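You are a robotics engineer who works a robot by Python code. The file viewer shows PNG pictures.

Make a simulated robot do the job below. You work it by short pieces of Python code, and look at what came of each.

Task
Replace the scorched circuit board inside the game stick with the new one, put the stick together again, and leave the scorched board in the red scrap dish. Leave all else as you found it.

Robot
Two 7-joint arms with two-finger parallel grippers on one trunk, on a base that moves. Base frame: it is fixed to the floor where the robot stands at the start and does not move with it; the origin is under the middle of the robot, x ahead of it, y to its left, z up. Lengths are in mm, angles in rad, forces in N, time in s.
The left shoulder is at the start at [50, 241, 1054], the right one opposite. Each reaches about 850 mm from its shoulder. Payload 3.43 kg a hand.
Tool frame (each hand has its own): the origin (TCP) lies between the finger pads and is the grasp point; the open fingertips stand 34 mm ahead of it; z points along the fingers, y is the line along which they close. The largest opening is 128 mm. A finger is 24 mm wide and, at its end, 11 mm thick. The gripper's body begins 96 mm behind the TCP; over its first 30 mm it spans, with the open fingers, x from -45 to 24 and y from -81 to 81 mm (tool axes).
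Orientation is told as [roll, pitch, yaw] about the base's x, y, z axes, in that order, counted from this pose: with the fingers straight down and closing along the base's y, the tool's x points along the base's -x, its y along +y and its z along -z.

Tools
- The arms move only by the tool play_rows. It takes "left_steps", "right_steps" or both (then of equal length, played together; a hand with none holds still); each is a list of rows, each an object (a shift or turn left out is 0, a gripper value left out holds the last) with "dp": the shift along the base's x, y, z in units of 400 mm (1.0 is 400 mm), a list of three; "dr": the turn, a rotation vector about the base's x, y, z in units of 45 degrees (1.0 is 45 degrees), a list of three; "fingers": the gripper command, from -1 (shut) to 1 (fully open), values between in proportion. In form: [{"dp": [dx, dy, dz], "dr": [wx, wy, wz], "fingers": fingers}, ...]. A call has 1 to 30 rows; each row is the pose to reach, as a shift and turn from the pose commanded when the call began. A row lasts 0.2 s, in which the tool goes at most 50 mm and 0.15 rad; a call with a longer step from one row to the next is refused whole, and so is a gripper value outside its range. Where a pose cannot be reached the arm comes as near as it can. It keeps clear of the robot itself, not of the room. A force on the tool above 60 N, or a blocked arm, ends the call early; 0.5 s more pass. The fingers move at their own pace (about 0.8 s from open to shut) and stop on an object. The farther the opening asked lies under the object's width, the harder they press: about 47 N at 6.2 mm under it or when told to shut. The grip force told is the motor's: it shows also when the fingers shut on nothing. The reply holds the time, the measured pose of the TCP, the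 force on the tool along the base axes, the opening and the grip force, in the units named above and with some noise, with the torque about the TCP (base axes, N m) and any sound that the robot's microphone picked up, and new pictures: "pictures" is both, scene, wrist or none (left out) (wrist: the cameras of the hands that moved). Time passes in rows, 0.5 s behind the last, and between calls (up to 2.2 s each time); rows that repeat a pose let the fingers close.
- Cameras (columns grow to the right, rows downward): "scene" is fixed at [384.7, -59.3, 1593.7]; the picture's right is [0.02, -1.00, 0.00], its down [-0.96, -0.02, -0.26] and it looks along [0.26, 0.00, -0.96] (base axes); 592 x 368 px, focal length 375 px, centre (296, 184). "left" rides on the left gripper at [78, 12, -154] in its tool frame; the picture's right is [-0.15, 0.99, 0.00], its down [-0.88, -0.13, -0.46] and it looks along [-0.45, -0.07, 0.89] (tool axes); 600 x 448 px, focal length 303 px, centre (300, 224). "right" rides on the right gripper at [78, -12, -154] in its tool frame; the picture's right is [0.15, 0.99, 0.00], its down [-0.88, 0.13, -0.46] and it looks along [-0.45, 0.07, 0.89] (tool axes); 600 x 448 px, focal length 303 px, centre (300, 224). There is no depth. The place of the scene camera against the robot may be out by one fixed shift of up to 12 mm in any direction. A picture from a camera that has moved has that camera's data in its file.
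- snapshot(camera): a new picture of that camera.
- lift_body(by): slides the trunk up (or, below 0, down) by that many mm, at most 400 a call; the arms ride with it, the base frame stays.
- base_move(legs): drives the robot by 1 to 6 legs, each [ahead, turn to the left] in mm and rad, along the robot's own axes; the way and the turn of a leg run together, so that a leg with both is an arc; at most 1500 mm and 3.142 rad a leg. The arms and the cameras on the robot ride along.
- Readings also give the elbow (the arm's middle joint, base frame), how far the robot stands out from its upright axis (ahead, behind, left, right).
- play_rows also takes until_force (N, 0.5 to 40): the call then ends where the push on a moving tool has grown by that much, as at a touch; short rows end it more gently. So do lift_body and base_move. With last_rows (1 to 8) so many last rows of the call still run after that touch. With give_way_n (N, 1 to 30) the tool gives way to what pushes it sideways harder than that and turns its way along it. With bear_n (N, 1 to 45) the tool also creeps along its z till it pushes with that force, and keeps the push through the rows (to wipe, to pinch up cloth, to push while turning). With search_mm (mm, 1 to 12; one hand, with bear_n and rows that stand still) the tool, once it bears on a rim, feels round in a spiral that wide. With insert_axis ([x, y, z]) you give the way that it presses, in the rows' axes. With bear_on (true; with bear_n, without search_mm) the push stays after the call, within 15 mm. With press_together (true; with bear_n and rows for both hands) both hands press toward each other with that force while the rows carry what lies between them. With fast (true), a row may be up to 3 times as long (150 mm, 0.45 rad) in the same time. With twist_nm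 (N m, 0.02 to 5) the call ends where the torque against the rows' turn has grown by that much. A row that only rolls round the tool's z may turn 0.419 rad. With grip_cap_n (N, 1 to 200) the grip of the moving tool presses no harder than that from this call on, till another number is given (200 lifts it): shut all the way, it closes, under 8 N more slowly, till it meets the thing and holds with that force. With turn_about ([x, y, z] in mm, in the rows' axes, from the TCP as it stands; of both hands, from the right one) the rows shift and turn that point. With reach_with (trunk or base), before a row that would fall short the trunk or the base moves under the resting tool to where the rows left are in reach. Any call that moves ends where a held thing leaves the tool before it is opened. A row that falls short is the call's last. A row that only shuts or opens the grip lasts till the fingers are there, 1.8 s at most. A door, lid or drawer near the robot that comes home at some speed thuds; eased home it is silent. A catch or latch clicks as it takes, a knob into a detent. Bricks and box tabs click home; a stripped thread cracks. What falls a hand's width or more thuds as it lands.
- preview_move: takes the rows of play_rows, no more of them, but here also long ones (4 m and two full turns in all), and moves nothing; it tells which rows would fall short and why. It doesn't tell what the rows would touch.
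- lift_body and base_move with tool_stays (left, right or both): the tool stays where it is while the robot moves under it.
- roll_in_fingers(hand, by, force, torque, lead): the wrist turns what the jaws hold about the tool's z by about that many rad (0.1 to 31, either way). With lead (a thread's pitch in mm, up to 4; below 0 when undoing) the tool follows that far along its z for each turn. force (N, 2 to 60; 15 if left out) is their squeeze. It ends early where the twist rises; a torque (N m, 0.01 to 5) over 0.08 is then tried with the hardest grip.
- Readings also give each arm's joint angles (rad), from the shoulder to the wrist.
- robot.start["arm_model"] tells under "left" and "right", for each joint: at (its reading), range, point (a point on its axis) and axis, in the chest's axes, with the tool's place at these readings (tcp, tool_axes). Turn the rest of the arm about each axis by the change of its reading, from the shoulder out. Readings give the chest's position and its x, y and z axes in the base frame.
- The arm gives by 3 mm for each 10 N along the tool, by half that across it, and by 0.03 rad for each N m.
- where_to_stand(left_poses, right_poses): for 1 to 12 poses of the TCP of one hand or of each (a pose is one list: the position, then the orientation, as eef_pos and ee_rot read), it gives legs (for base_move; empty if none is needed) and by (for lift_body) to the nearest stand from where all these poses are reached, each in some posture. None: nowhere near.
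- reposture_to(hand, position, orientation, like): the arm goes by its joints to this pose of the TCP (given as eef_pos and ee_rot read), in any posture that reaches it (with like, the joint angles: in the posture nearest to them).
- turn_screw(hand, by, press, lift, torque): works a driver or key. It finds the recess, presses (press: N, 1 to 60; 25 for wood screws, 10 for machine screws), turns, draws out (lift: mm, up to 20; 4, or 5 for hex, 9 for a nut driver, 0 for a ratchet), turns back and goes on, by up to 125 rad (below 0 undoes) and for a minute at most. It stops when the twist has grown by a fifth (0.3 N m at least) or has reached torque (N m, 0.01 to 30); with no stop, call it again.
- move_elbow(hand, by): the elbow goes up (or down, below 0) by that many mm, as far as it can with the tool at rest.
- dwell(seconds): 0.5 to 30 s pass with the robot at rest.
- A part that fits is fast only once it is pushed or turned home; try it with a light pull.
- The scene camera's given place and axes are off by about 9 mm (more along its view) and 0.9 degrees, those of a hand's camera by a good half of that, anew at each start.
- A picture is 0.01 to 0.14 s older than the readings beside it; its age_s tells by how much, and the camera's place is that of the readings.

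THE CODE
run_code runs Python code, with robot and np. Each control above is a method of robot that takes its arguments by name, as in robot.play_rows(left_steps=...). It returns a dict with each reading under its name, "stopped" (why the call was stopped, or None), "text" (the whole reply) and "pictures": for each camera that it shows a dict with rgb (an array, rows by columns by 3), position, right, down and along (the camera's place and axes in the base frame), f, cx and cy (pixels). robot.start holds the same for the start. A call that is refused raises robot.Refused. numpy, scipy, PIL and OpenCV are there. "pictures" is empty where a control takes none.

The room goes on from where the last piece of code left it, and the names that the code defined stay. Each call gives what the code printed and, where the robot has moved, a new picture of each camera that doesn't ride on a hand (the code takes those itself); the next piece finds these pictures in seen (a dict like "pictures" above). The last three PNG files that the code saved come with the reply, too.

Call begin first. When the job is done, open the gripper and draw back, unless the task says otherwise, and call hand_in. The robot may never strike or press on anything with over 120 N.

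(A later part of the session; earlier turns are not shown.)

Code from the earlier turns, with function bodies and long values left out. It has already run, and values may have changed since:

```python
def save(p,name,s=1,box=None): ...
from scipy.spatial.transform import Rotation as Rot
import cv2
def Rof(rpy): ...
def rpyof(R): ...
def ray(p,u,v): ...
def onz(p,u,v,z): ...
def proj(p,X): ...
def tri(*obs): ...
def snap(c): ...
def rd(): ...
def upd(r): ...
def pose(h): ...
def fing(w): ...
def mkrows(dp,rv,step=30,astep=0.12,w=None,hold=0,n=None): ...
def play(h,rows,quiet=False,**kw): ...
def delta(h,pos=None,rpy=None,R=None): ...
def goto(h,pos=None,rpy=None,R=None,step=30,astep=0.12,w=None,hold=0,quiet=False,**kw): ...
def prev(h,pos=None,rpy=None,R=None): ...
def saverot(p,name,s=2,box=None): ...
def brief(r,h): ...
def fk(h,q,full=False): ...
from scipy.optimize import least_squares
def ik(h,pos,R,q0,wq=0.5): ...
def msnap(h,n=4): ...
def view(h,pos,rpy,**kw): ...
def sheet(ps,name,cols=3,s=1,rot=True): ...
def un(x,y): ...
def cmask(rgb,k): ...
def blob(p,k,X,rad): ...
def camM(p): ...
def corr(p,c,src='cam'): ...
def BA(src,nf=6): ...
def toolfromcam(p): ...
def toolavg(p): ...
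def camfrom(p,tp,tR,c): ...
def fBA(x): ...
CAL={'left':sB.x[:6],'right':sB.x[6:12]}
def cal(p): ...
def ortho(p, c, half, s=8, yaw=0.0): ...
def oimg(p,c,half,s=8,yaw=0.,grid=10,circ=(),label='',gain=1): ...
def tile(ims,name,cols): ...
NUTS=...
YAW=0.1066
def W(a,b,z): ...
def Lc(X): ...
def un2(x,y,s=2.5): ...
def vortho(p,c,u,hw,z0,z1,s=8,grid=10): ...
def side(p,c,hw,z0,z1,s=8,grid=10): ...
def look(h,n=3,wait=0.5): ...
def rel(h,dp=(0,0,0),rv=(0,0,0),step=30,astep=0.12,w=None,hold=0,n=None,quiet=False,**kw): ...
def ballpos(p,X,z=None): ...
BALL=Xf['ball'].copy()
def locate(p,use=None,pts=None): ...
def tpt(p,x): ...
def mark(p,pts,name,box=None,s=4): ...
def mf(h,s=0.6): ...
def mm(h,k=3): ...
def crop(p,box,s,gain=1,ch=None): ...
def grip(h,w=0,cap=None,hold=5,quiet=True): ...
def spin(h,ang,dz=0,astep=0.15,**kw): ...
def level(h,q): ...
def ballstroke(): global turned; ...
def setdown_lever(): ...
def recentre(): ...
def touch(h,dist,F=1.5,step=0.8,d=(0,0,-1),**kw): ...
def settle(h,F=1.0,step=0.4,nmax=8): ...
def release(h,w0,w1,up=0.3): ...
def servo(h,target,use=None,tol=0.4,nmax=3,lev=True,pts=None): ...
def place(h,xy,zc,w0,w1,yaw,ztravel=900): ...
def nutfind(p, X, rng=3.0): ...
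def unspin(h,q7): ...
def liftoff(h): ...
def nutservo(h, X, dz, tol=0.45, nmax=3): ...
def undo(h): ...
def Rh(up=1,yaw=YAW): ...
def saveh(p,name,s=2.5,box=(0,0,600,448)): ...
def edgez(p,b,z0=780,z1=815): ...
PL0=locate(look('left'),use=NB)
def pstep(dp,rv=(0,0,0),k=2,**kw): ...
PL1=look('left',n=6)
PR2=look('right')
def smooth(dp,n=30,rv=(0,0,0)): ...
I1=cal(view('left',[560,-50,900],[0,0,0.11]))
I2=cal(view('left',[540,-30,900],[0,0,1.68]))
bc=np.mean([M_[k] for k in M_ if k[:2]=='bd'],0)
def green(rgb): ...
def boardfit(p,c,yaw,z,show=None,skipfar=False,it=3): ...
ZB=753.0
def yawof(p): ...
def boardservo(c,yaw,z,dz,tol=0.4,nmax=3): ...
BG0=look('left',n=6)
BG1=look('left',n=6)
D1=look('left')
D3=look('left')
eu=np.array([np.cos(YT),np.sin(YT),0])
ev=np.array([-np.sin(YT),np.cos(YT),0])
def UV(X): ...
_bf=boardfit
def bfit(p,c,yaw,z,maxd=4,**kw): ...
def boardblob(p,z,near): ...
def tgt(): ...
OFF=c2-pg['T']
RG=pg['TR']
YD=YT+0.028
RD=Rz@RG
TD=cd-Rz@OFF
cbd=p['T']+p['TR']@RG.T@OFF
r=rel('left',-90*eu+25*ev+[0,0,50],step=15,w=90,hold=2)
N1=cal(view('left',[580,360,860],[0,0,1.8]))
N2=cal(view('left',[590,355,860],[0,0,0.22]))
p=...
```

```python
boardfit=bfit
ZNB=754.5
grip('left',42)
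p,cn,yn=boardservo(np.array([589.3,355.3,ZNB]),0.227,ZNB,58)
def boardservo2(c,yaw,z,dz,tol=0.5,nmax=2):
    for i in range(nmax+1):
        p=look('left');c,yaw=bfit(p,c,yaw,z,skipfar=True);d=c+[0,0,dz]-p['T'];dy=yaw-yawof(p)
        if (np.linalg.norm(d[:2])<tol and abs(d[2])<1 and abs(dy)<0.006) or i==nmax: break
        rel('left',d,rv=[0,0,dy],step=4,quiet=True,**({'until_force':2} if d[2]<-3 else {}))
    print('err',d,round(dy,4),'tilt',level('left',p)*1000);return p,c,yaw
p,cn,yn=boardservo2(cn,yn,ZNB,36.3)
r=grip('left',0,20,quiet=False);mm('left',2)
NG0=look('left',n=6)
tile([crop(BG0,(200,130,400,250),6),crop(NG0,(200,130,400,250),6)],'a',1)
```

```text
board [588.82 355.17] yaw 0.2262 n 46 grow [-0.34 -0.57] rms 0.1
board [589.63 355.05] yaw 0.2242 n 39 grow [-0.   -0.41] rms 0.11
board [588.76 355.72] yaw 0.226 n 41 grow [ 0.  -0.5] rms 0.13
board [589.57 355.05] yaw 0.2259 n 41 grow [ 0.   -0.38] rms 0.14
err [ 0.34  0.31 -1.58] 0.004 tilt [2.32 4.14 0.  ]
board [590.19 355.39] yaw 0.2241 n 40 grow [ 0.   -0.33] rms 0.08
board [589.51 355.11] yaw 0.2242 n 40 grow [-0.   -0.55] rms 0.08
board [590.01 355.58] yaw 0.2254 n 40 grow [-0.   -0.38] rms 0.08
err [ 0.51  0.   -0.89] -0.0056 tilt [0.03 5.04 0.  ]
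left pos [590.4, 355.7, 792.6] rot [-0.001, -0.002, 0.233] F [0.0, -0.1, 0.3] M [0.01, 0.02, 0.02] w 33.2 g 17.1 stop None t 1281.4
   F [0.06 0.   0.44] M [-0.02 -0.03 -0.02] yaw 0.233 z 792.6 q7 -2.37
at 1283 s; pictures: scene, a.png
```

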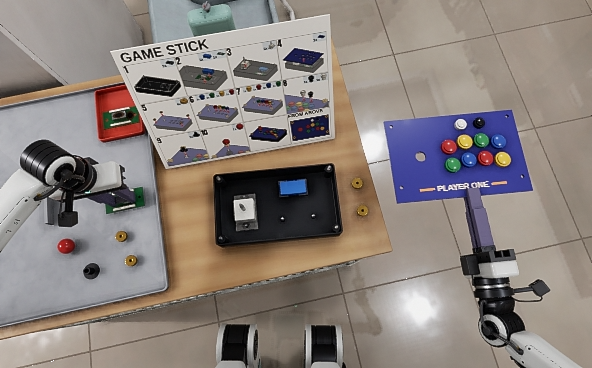

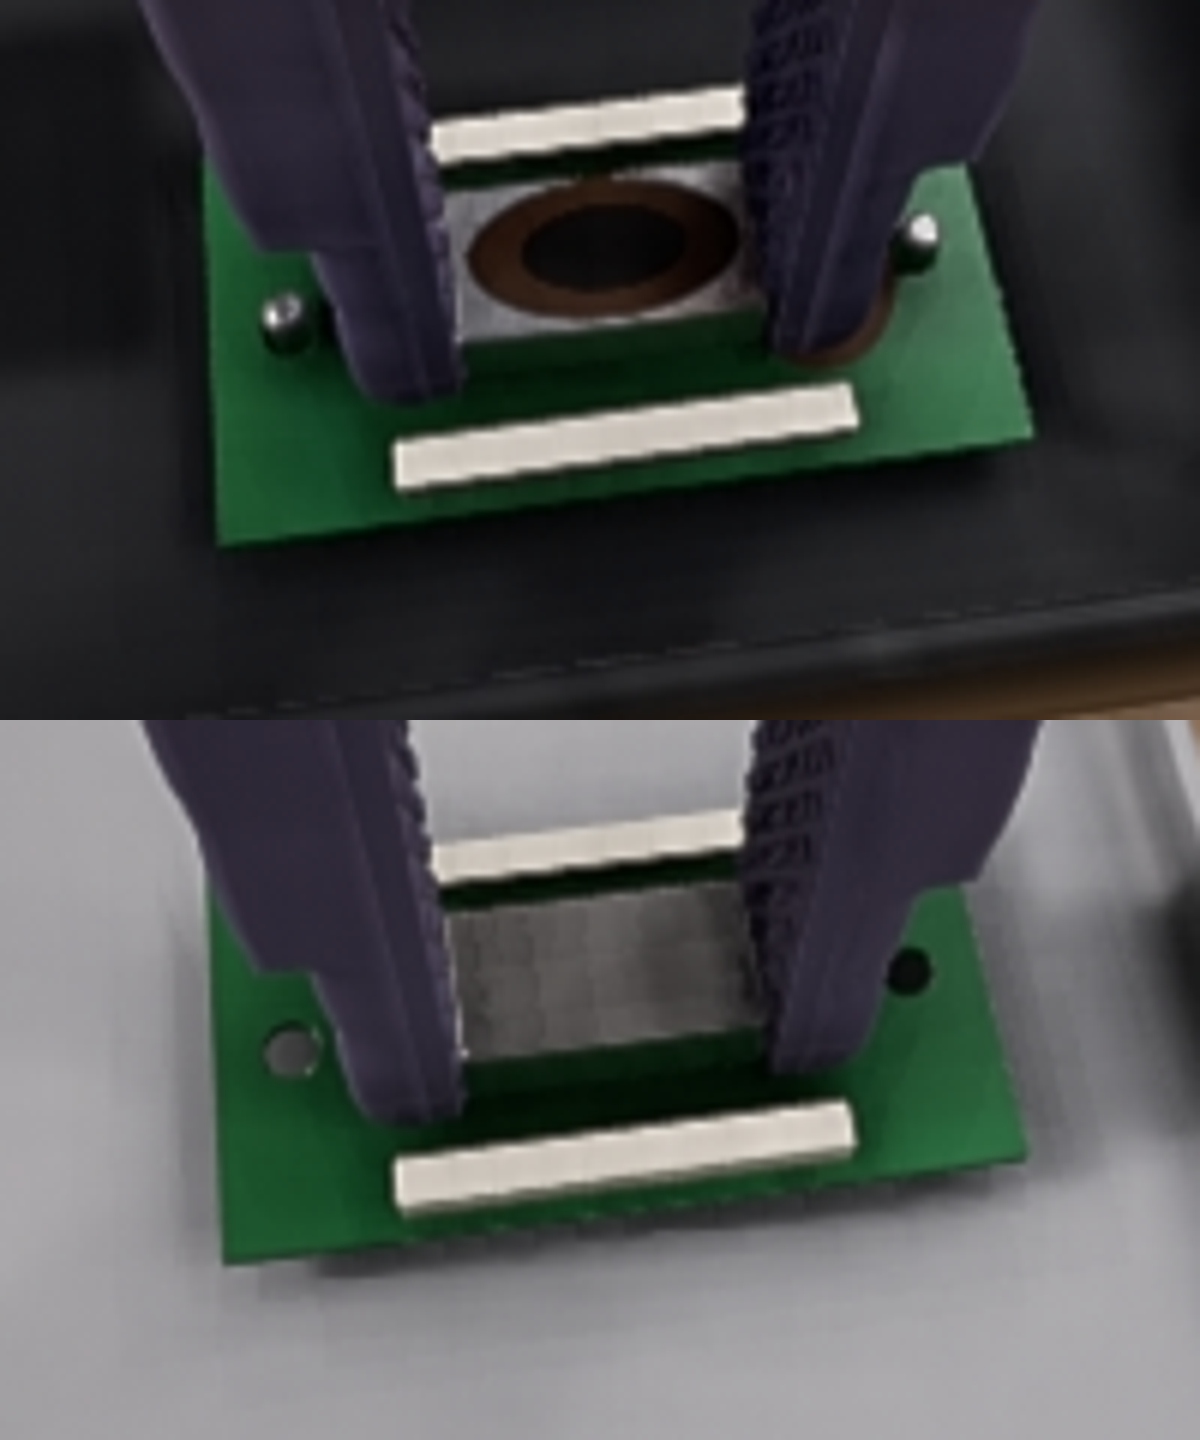

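```python
r=rel('left',[0,0,12],step=2,until_force=3);mm('left',1)
r=rel('left',[0,0,95],step=15)
r=goto('left',[650,355,900],[0,0,0.23],hold=1)
p=look('left');saverot(p,'a',2.5)
r=goto('left',[570,250,900],[0,0,0.2],step=20)
r=goto('left',[600,-45,895],[0,0,YAW],step=20,hold=1)
I5=look('left',n=6);saverot(I5,'b',2.5)
```

```text
left pos [590.8, 356.5, 802.9] rot [0.001, -0.002, 0.233] F [0.4, -1.5, -0.1] M [0.03, 0.04, 0.0] w 33.2 g 16.8 stop None t 1284.5
   F [-0.09  0.11 -0.3 ] M [-0.02  0.01 -0.01] yaw 0.233 z 802.7 q7 -2.37
left pos [589.0, 355.1, 899.9] rot [0.001, -0.004, 0.233] F [-0.2, 0.2, 0.0] M [0.03, -0.02, 0.01] w 33.2 g 16.8 stop None t 1286.8
left pos [651.2, 356.2, 899.1] rot [-0.005, -0.004, 0.221] F [-0.5, -0.1, -0.1] M [0.04, -0.04, 0.03] w 33.2 g 17.2 stop None t 1287.9
left pos [569.9, 249.1, 899.5] rot [0.002, 0.005, 0.201] F [0.8, 0.6, 0.0] M [-0.02, 0.0, 0.0] w 33.2 g 17.6 stop None t 1290.2
left pos [600.7, -43.4, 894.8] rot [-0.005, -0.007, 0.109] F [-0.2, -0.1, -1.1] M [-0.03, 0.01, 0.02] w 33.2 g 17.8 stop None t 1293.8
at 1294 s; pictures: scene, a.png, b.png
```

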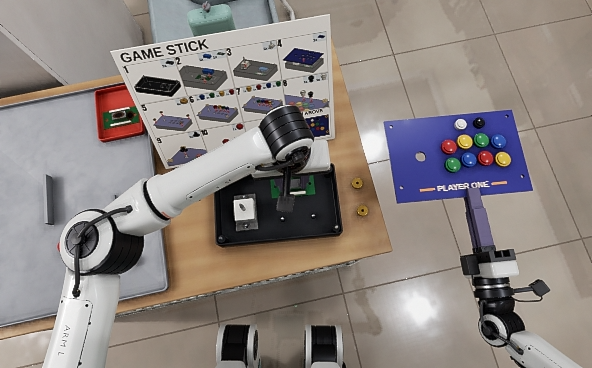

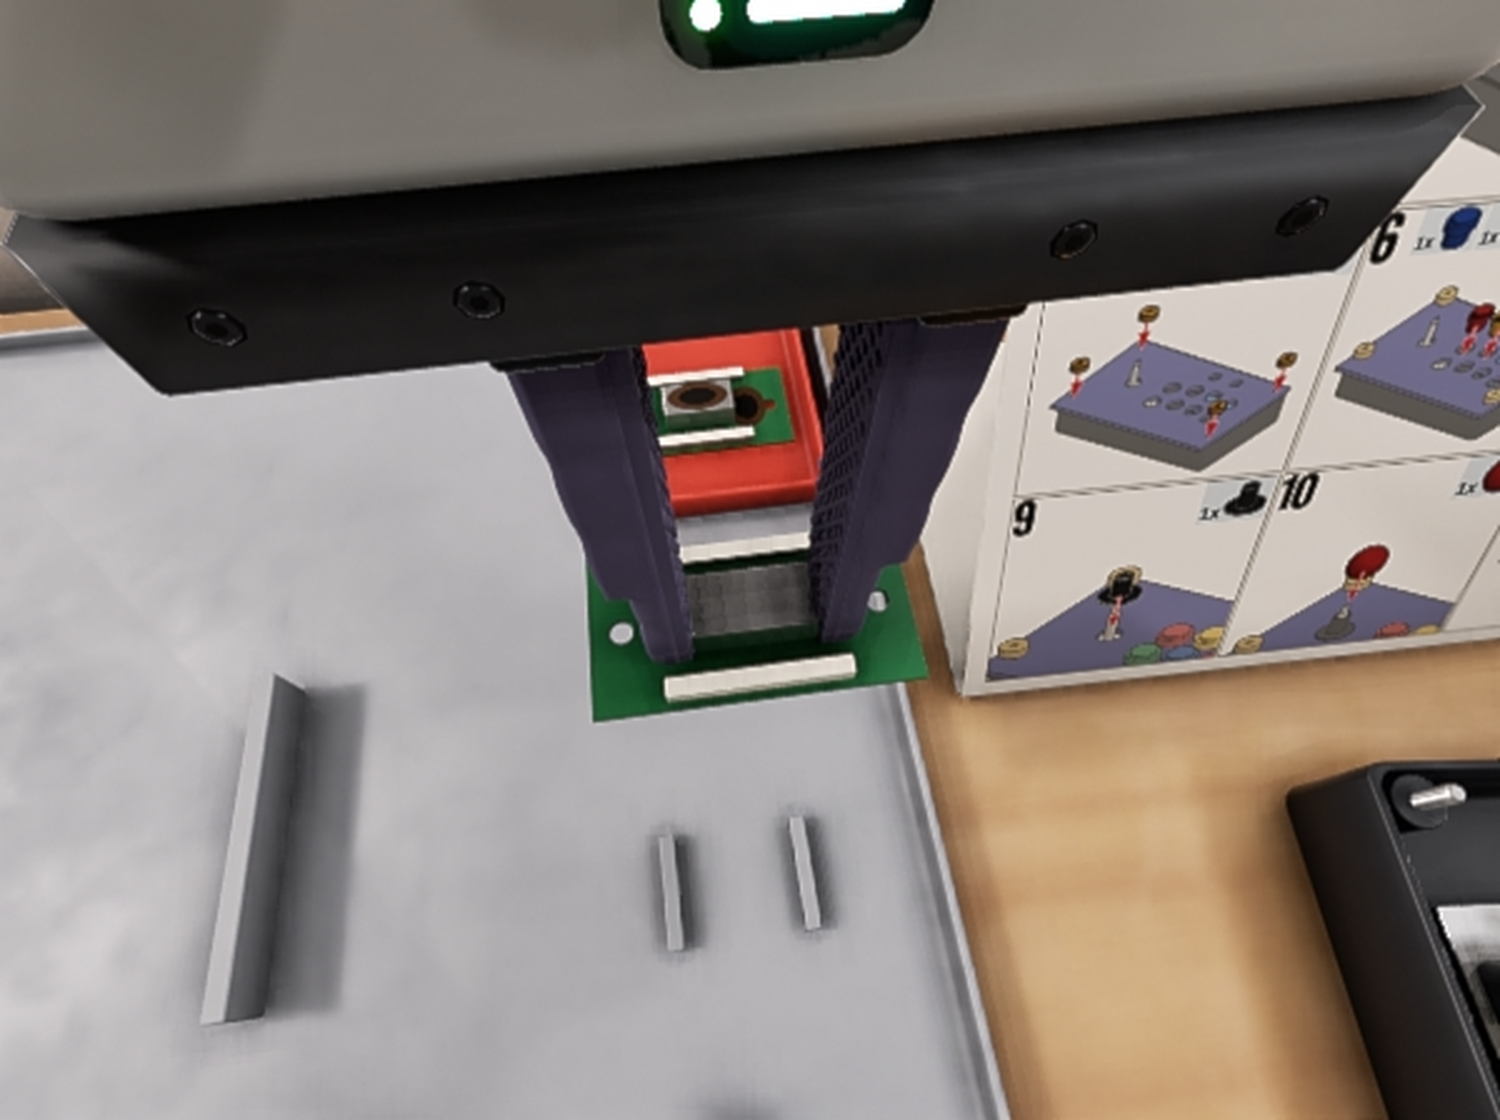

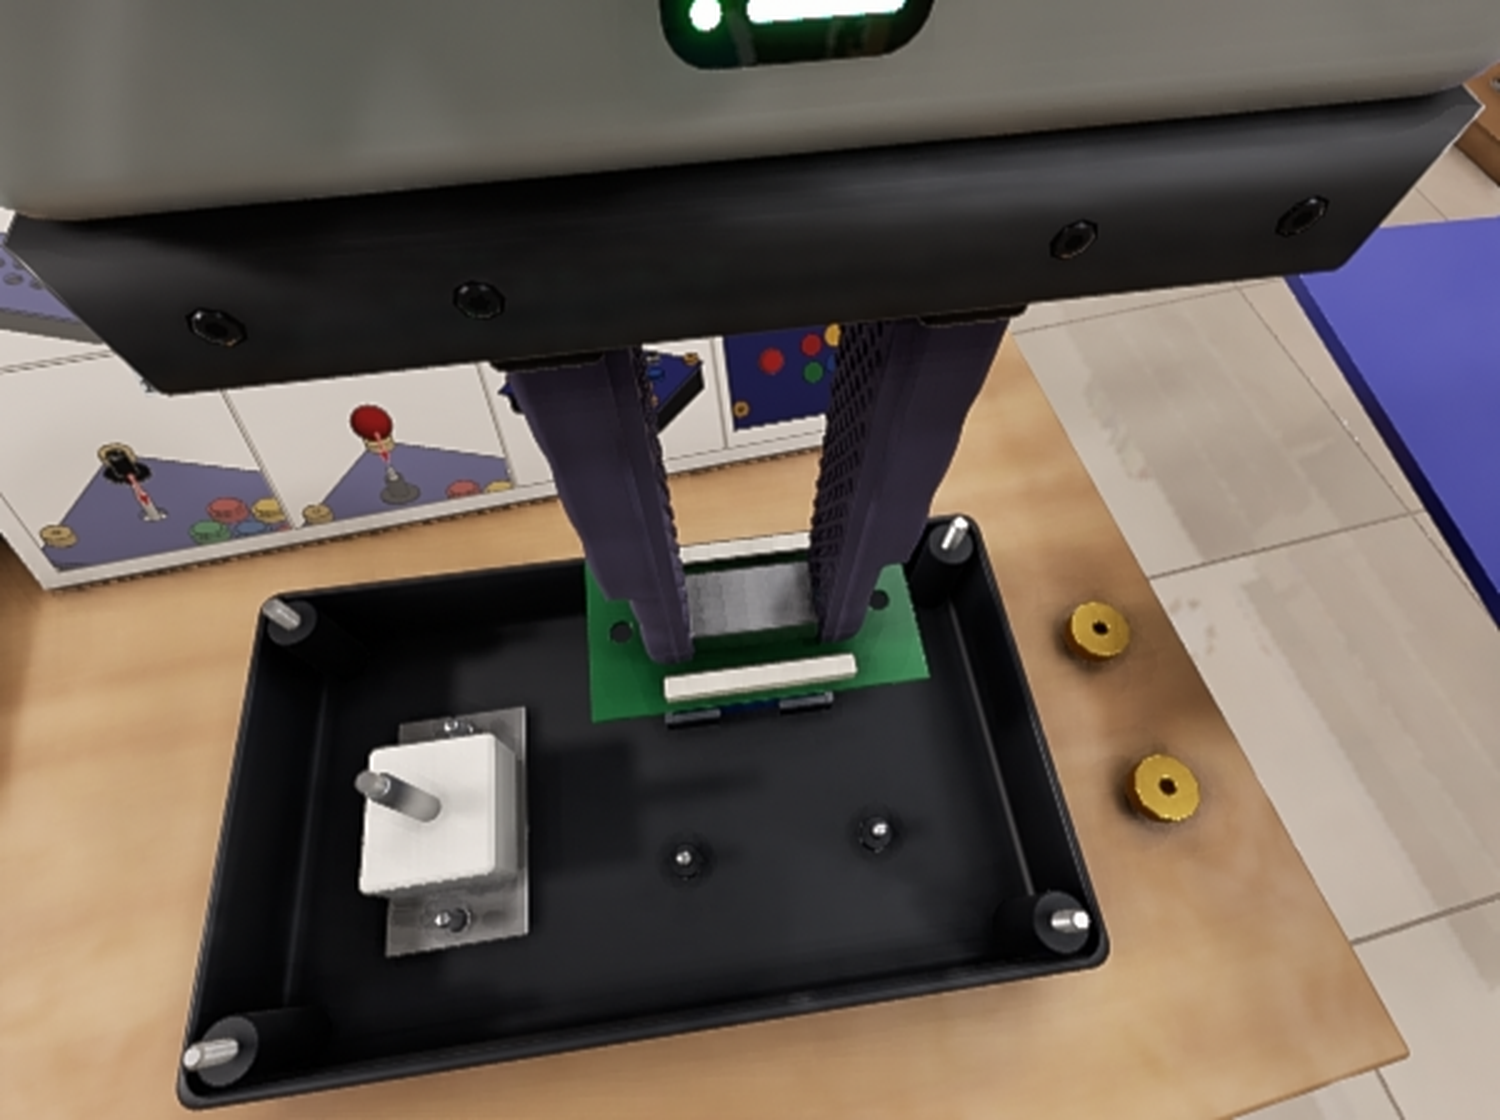

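```python
def pmatch(a,b,uv,uv0,hw=10,sr=8):
    ga=np.asarray(a['rgb'],np.float32);gb=np.asarray(b['rgb'],np.float32);u,v=int(round(uv[0])),int(round(uv[1]));u0,v0=int(round(uv0[0]+u-uv[0])),int(round(uv0[1]+v-uv[1]))
    if min(u-hw,v-hw,u0-hw-sr,v0-hw-sr)<0 or max(u+hw,u0+hw+sr)>600 or max(v+hw,v0+hw+sr)>448: return None
    T=cv2.resize(np.sqrt(ga[v-hw:v+hw,u-hw:u+hw]),None,fx=4,fy=4,interpolation=cv2.INTER_CUBIC);S=cv2.resize(np.sqrt(gb[v0-hw-sr:v0+hw+sr,u0-hw-sr:u0+hw+sr]),None,fx=4,fy=4,interpolation=cv2.INTER_CUBIC)
    C=cv2.matchTemplate(S,T,cv2.TM_CCOEFF_NORMED);j,i=np.unravel_index(C.argmax(),C.shape)
    def sub(c): return 0.5*(c[0]-c[2])/(c[0]-2*c[1]+c[2]) if len(c)==3 else 0
    di=sub(C[j,max(i-1,0):i+2]);dj=sub(C[max(j-1,0):j+2,i])
    return np.array([uv[0]+(u0-u)+(i+di)/4-sr,uv[1]+(v0-v)+(j+dj)/4-sr]),C.max()
def register(ref,p,anchors,thr=0.8,prior=(3,3,2,2,2,5),hw=10):
    X=[];uv=[];sc=[]
    for A in anchors:
        m=pmatch(ref,p,proj(ref,A),proj(p,A),hw)
        sc.append(None if m is None else round(float(m[1]),2))
        if m and m[1]>thr: X.append(A);uv.append(m[0])
    assert len(X)>=3,('few anchors',sc)
    X=np.array(X);uv=np.array(uv)
    def mk(e): return camfrom(p,p['T']+e[:3],Rot.from_rotvec(e[3:]/1000).as_matrix()@p['TR'],CAL[p['h']])
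    s=least_squares(lambda e:np.r_[(proj(mk(e),X)-uv).ravel()/0.15,e/np.array(prior)],np.zeros(6),loss='soft_l1')
    q=mk(s.x);q['T']=p['T']+s.x[:3];q['TR']=Rot.from_rotvec(s.x[3:]/1000).as_matrix()@p['TR']
    print('register',sc,'rms',(np.std(s.fun[:-6])*.15).round(2),'T-ref',q['T']-ref['T'],'rot',Rot.from_matrix(q['TR']@ref['TR'].T).as_rotvec()*1000);return q
r=goto('left',BG1['T']+[0,0,30],R=BG1['TR'],step=15,hold=1)
p=look('left')
r=rel('left',BG1['T']+[0,0,3]-p['T'],rv=Rot.from_matrix(BG1['TR']@p['TR'].T).as_rotvec(),step=5,until_force=2)
p=look('left',n=6)
tile([crop(BG1,(0,0,600,330),2.2,1.4),crop(p,(0,0,600,330),2.2,1.4)],'a',1)
```

```text
left pos [551.3, -55.6, 829.3] rot [0.005, 0.005, 0.107] F [0.7, 0.2, -0.2] M [-0.01, -0.03, 0.01] w 33.2 g 17.7 stop None t 1295.8
left pos [552.4, -54.9, 803.0] rot [0.002, -0.001, 0.107] F [-0.1, 0.0, -0.7] M [0.04, 0.0, 0.01] w 33.2 g 17.1 stop None t 1297.9
at 1298 s; pictures: scene, a.png
```

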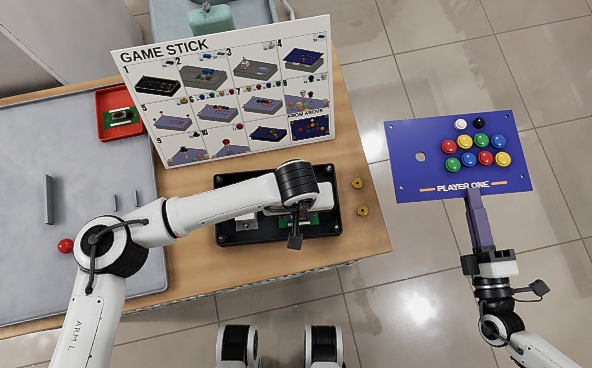

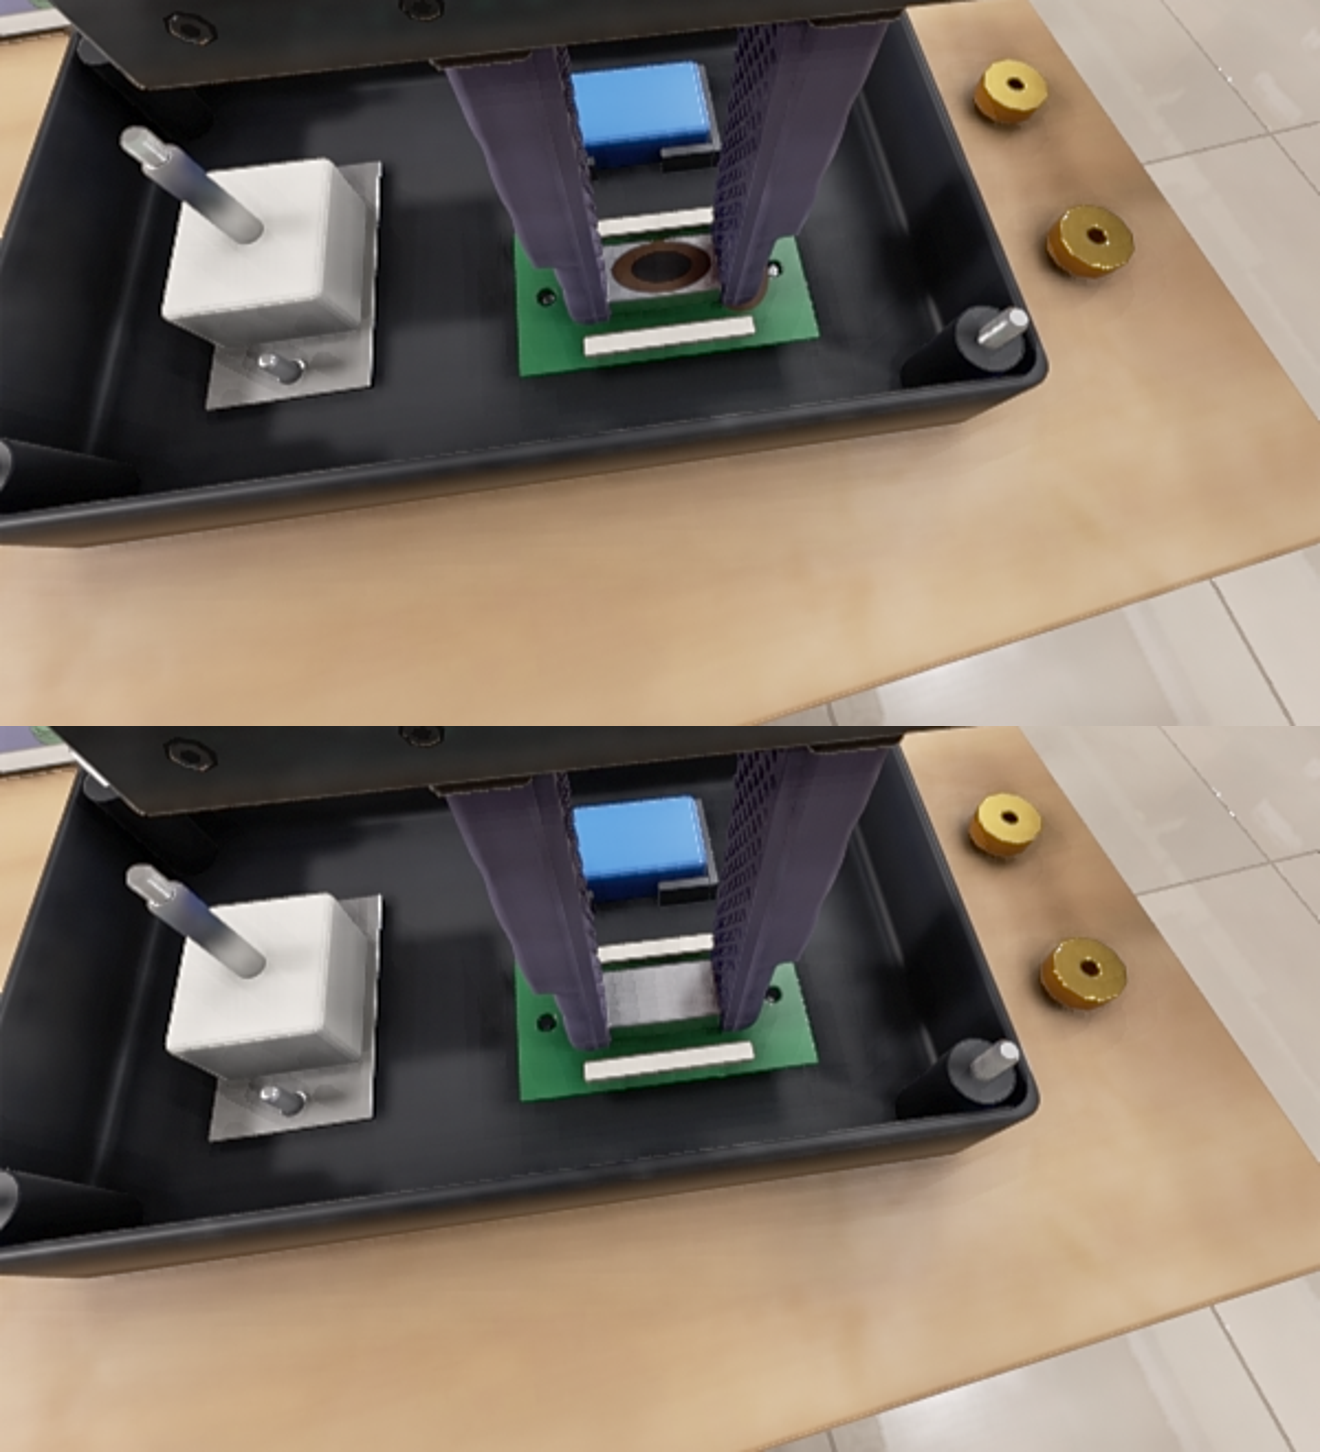

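```python
def A_(x,y,z): return onz(BG1,600-x/2.2,330-y/2.2,z)
ANC=[A_(372,385,748),A_(208,408,748),A_(165,312,783),A_(328,162,783),A_(668,158,757),A_(685,70,762),A_(1042,378,790),A_(1012,325,803),A_(280,367,752)]
def boardpose(ref_T_view):
    return _bf(ref_T_view,ref_T_view['T'],yawof(ref_T_view),ref_T_view['T'][2]-35.9,skipfar=True)
q0=register(BG1,BG0,ANC);c_seat,y_seat=boardpose(q0)
c_ref,y_ref=boardpose(BG1)
def berr():
    p=look('left',n=5);q=register(BG1,p,ANC);c,y=boardpose(q);d=c_seat-c;print('to seat',d,round(y_seat-y,4));return q,d,y_seat-y
q,d,dy=berr()
for i in range(3):
    if np.linalg.norm(d[:2])<0.3 and abs(dy)<0.004: break
    rel('left',[d[0],d[1],max(d[2]+9.5,-3)],rv=[0,0,dy],n=2,quiet=True);q,d,dy=berr()
saverot(q,'a',6,(200,130,400,250))
```

```text
register [0.98, 0.99, 1.0, 0.99, 0.97, 0.99, 0.99, 0.95, 0.92] rms 0.15 T-ref [ 0.48  0.19 -9.87] rot [-0.89  1.13 -0.74]
board [552.06 -54.15] yaw 0.107 n 40 grow [0.   0.02] rms 0.05
board [551.64 -54.31] yaw 0.1074 n 40 grow [0.   0.03] rms 0.04
register [0.97, 0.99, 1.0, 1.0, 0.97, 1.0, 1.0, 0.94, 0.98] rms 0.08 T-ref [ 0.82 -1.01  3.55] rot [ 1.82 -3.82 -0.42]
board [552.82 -55.17] yaw 0.107 n 40 grow [ 0.   -0.24] rms 0.07
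to seat [ -0.76   1.02 -13.41] -0.0
register [0.97, 1.0, 0.99, 1.0, 0.99, 0.99, 1.0, 0.95, 0.99] rms 0.05 T-ref [ 0.08 -0.15  1.13] rot [ 2.63 -3.14  0.01]
board [552.05 -54.27] yaw 0.1067 n 40 grow [-0.   -0.24] rms 0.07
to seat [  0.01   0.12 -11.  ] 0.0003
at 1300 s; pictures: scene, a.png
```

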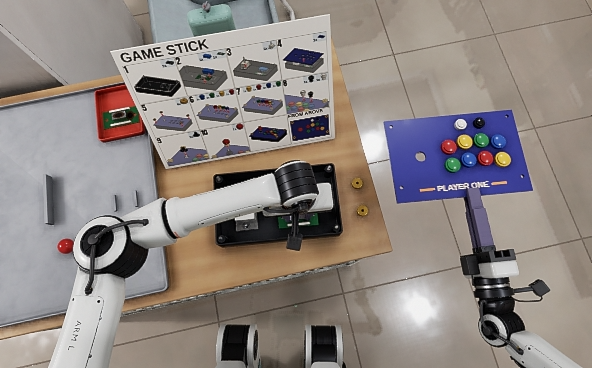

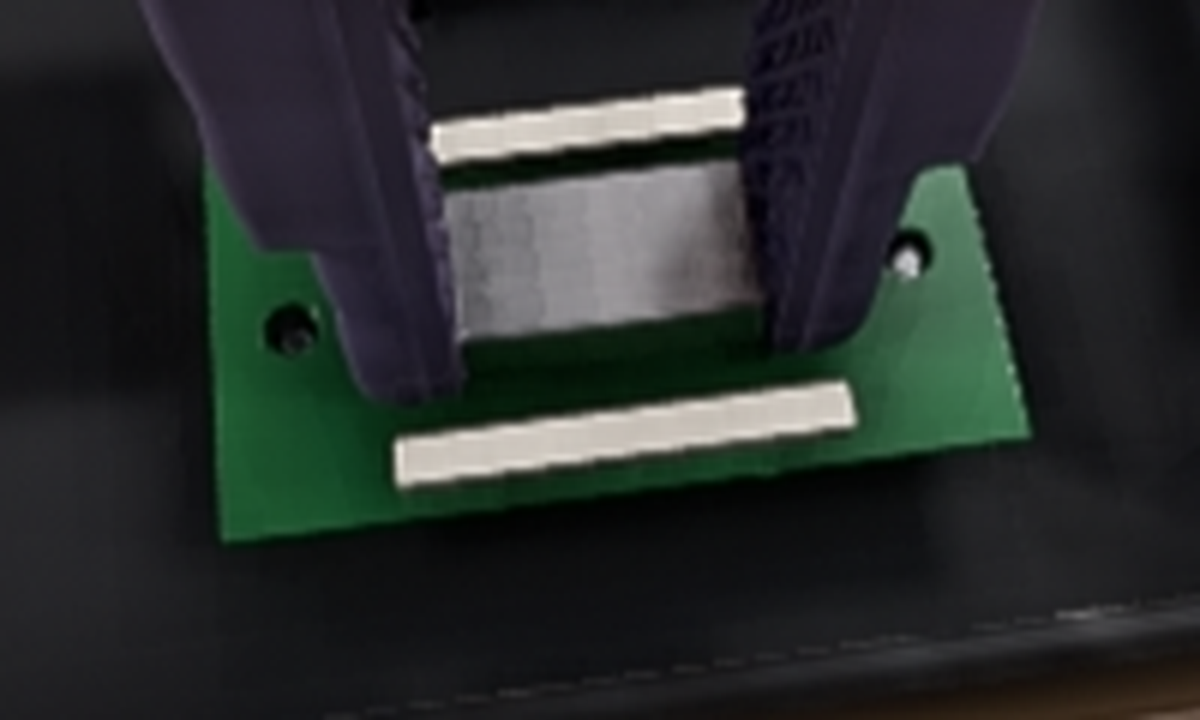

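```python
r=rel('left',[-0.35,0.1,0],n=1,quiet=True)
r=touch('left',13,2.0,0.5);mm('left',1)
q,d,dy=berr();saverot(q,'a',6,(200,130,400,250))
```

```text
left pos [552.4, -54.5, 791.1] rot [0.0, -0.001, 0.107] F [0.5, 0.2, 0.9] M [0.0, 0.02, -0.02] w 33.2 g 17.5 stop stopped in row 23 (left hand): the force on the tool changed by as much as was asked; the commanded pose now lies on the row's line, as far along as the tool got t 1305.4
   >> stopped in row 23 (left hand): the force on the tool changed by as much as was asked; the commanded pose now lies on the row's line, as far along as the tool got
   F [-0.19  0.42  0.79] M [-0.02 -0.02 -0.02] yaw 0.107 z 791.1 q7 -1.745
register [0.99, 0.99, 1.0, 0.99, 0.97, 0.99, 0.99, 0.9, 0.93] rms 0.12 T-ref [ 0.14 -0.04 -8.89] rot [ 1.62 -3.59 -0.5 ]
board [552.13 -54.21] yaw 0.1069 n 40 grow [-0.   -0.24] rms 0.07
to seat [-0.06  0.06 -0.98] 0.0001
at 1306 s; pictures: scene, a.png
```

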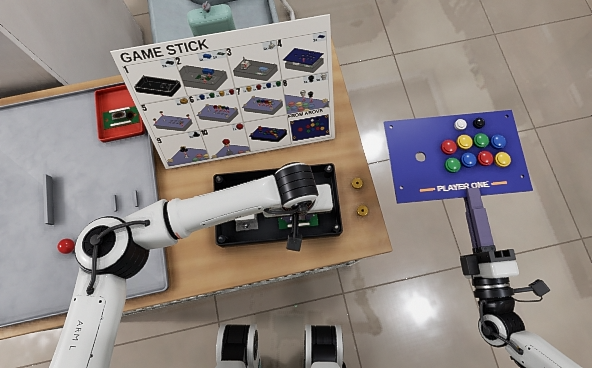

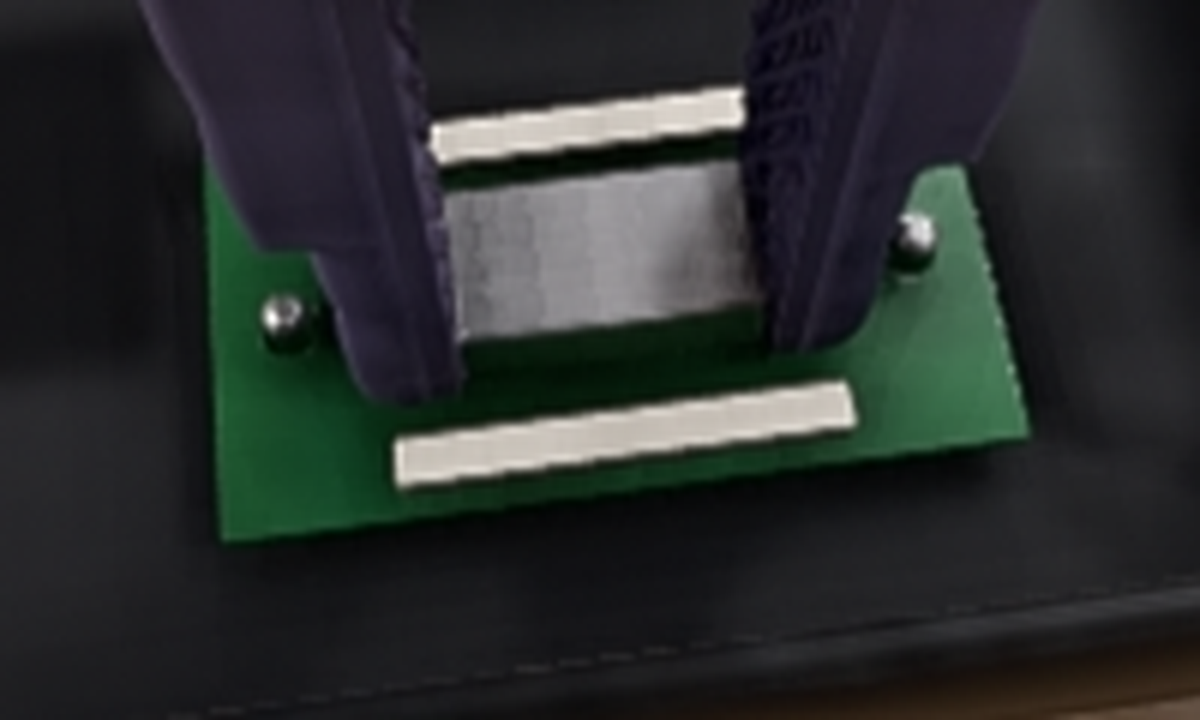

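```python
for i in range(4):
    r=rel('left',[0,0,-0.6],n=1);f,m=mm('left',1)
    if f[2]>6: break
q,d,dy=berr()
r=rel('left',[0,0,0.6*(i+1)-0.3],n=2,quiet=True);mm('left',1)
r=play('left',[{'fingers':fing(w)} for w in (37,38.5,40,40,40)])
r=rel('left',[0,0,20],step=4,until_force=3);r=rel('left',[0,0,80],step=15)
J1=cal(view('left',[560,-50,900],[0,0,0.11],w=128));J2=cal(view('left',[540,-30,900],[0,0,1.68]))
for p in (I1,J1,I2,J2): _bf(p,bc,YAW,ZB)
tile([oimg(p,W(-5,-10,753),(75,125),3.5,YAW,gain=1.4,grid=0) for p in (I1,J1,I2,J2)],'a',2)
```

```text
left pos [552.5, -54.7, 791.1] rot [0.0, -0.001, 0.107] F [-0.1, 0.1, -0.1] M [-0.02, -0.01, -0.01] w 33.2 g 17.5 stop None t 1306.7
   F [0.01 0.04 0.81] M [-0.02  0.01  0.04] yaw 0.107 z 791.1 q7 -1.745
left pos [552.1, -54.9, 791.0] rot [-0.001, -0.004, 0.11] F [0.8, -0.7, 2.7] M [0.07, 0.03, 0.03] w 33.2 g 17.6 stop None t 1307.7
   F [ 0.21 -0.69  2.52] M [-0.06 -0.03  0.03] yaw 0.108 z 791.0 q7 -1.744
left pos [552.1, -54.6, 791.0] rot [-0.001, -0.002, 0.108] F [-0.8, 0.7, 5.5] M [-0.05, 0.01, -0.07] w 33.2 g 17.3 stop None t 1308.5
   F [-0.81  1.06  4.76] M [-0.06  0.03 -0.02] yaw 0.108 z 791.0 q7 -1.744
left pos [552.1, -54.7, 791.0] rot [-0.001, -0.002, 0.108] F [-0.6, 1.2, 4.9] M [-0.06, 0.01, -0.02] w 33.2 g 17.4 stop None t 1309.3
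   F [-0.21  1.09  5.16] M [-0.09  0.   -0.02] yaw 0.108 z 791.0 q7 -1.745
register [0.97, 0.99, 1.0, 0.99, 0.96, 0.99, 0.99, 0.9, 0.93] rms 0.18 T-ref [-0.23 -0.15 -8.92] rot [ 1.02 -3.83 -0.52]
board [551.75 -54.34] yaw 0.1073 n 40 grow [ 0.   -0.23] rms 0.07
to seat [ 0.32  0.19 -0.95] -0.0004
   F [-0.26  0.37  1.16] M [-0.01  0.03 -0.01] yaw 0.108 z 791.1 q7 -1.744
left pos [552.0, -54.8, 790.6] rot [0.001, 0.001, 0.107] F [-0.1, -0.4, 0.2] M [-0.01, 0.0, -0.03] w 40.7 g 0.0 stop None t 1313.0
left pos [553.5, -53.6, 809.9] rot [0.001, 0.001, 0.109] F [0.5, -0.6, 0.7] M [-0.01, 0.0, 0.01] w 40.7 g 0.1 stop None t 1314.4
left pos [553.0, -53.6, 889.4] rot [0.001, 0.001, 0.107] F [0.7, -0.5, -0.5] M [-0.01, 0.01, 0.0] w 40.7 g 0.1 stop None t 1316.1
left pos [559.6, -51.2, 899.4] rot [0.001, 0.003, 0.107] F [0.3, 0.6, -1.1] M [0.02, -0.01, 0.01] w 128.1 g 0.0 stop None t 1317.6
left pos [540.5, -30.0, 901.6] rot [-0.001, -0.006, 1.682] F [0.4, -0.2, -0.5] M [0.03, 0.01, -0.01] w 128.1 g 0.0 stop None t 1321.3
board [551.7  -54.65] yaw 0.108 n 64 grow [0.2  0.03] rms 0.06
board [551.73 -54.35] yaw 0.1076 n 64 grow [ 0.16 -0.05] rms 0.05
board [551.55 -54.39] yaw 0.1075 n 64 grow [0.16 0.09] rms 0.05
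board [552.67 -54.78] yaw 0.1073 n 64 grow [0.14 0.08] rms 0.05
at 1322 s; pictures: scene, a.png
```

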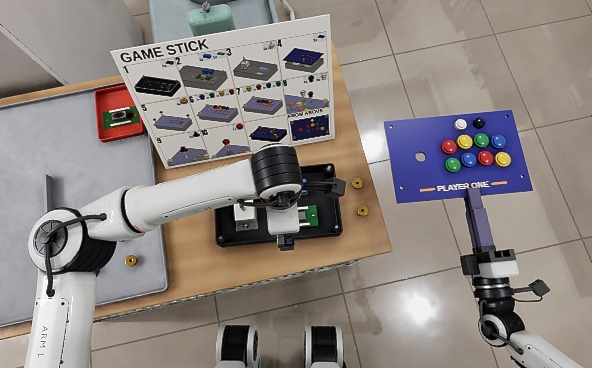

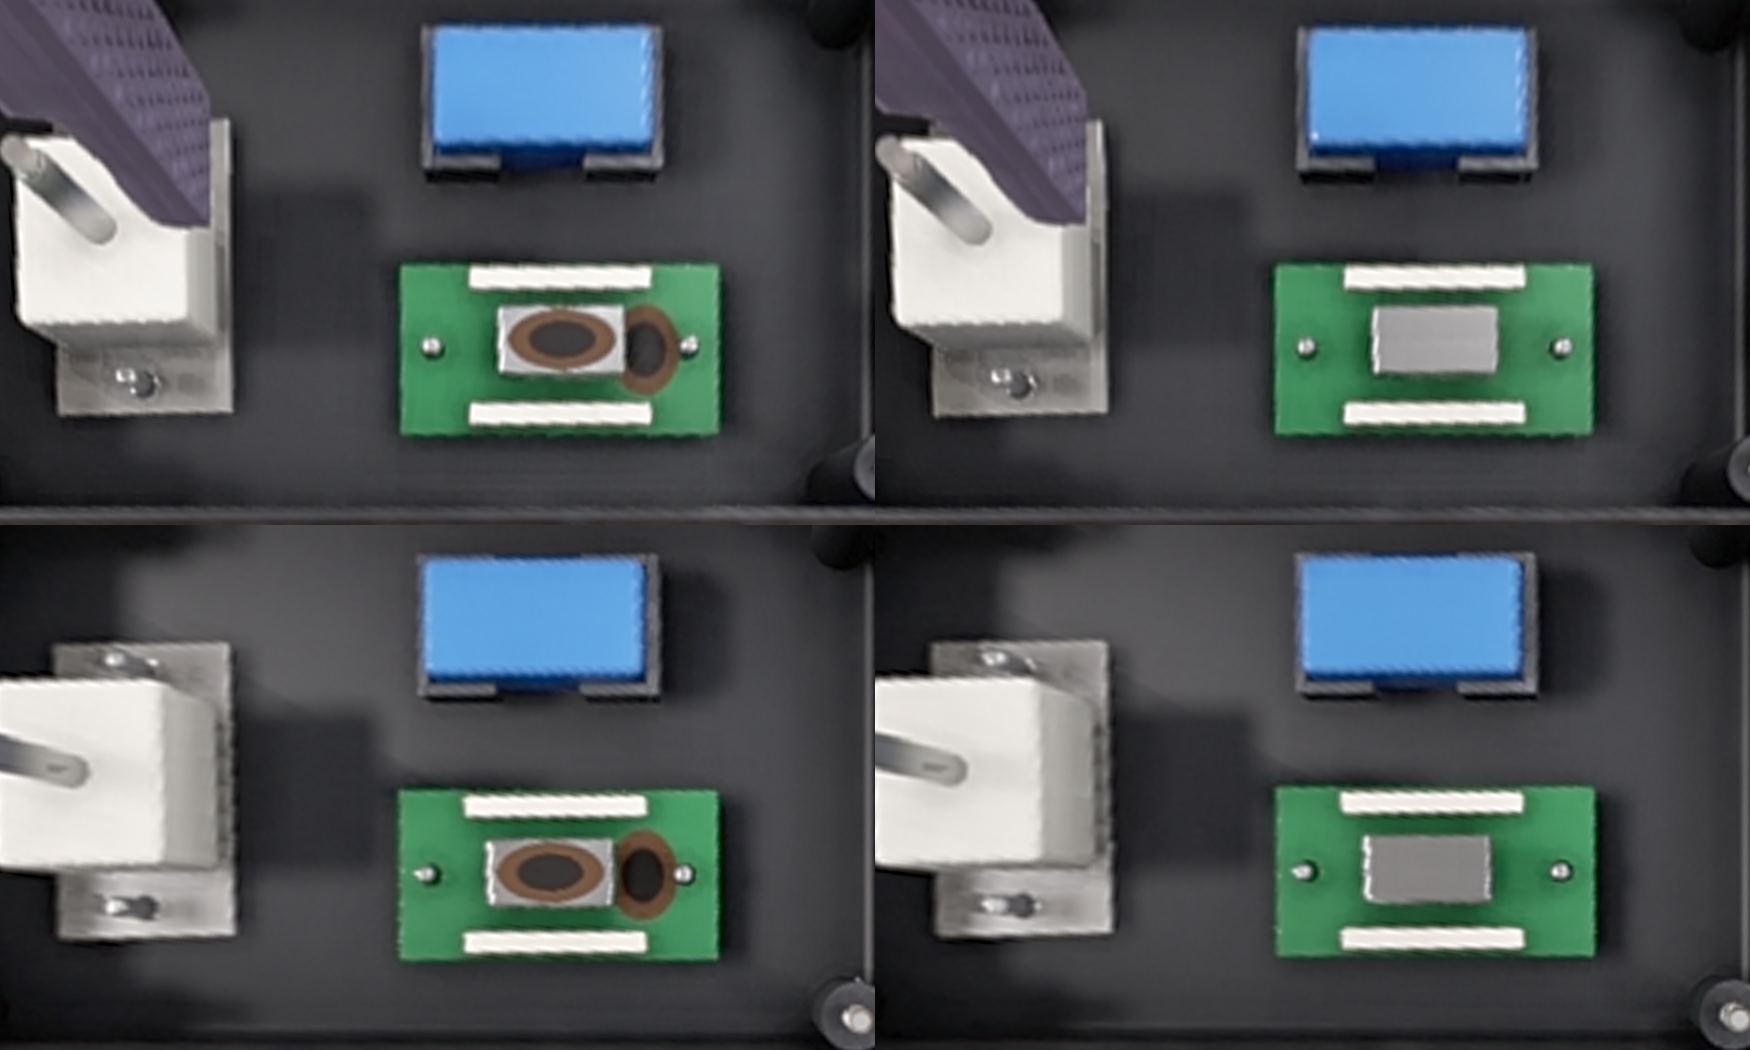

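```python
r=goto('left',[560,120,970],[0,0,0.3])
r=upd(robot.base_move(legs=[[-98,0]]));brief(r,'right');print(r['robot x, y, heading'])
r=goto('left',PL1['T'],R=PL1['TR'],hold=2)
p=look('left',n=6)
def B_(x,y,z): return onz(PL1,*un2(x,y),z)
cardn=np.array([eu[0],eu[1],-0.6]);
def oncard(p,u,v):
    o,d=ray(p,u,v);t=(709-0.6*745-o@cardn)/(d@cardn);return o+t*d
STAT=[oncard(PL1,*un2(*uv)) for uv in ((132,581),(284,595),(236,670),(510,400),(474,494),(640,410),(760,352),(744,398),(236,712),(78,414))]+[B_(1325,672,741)]
q=register(PL1,p,STAT)
q0=register(PL1,PL0,STAT)
studs=[np.r_[NUTS[k],806] for k in ('FL','FR','RR')]+[np.r_[BALL[:2],828]]
ims=[]
for v in (q0,q):
    for X in studs: ims.append(oimg(v,X,12,14,grid=4,gain=1.5))
tile(ims,'a',4)
pr=look('right');tile([saveh(PR2,None,4,(220,10,340,330)),saveh(pr,None,4,(220,10,340,330))],'b',1)
```

```text
left pos [559.1, 120.7, 968.8] rot [-0.008, 0.002, 0.301] F [-0.4, -0.1, -1.2] M [-0.01, 0.0, -0.01] w 128.1 g 0.1 stop None t 1324.5
right pos [462.6, -414.0, 856.1] rot [-1.588, 0.001, 1.679] F [0.8, 0.0, -3.7] M [-0.03, 0.43, 0.01] w 5.7 g 47.1 stop None t 1325.8
[-3.2, 0.9, 0.001]
left pos [549.9, 28.5, 963.6] rot [0.005, 0.004, -0.249] F [-0.9, -0.8, -0.4] M [-0.04, -0.02, 0.01] w 128.1 g 0.1 stop None t 1327.3
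register [0.99, 0.97, 0.98, 0.99, 0.99, 0.95, 0.97, 1.0, 0.99, 0.95, 0.64] rms 0.16 T-ref [-0.4  -0.88 -1.13] rot [1.08 2.9  3.96]
register [0.99, 1.0, 1.0, 1.0, 1.0, 0.99, 1.0, 1.0, 1.0, 1.0, 0.99] rms 0.02 T-ref [-0.08 -0.09  0.27] rot [0.29 0.11 0.31]
at 1328 s; pictures: scene, a.png, b.png
```

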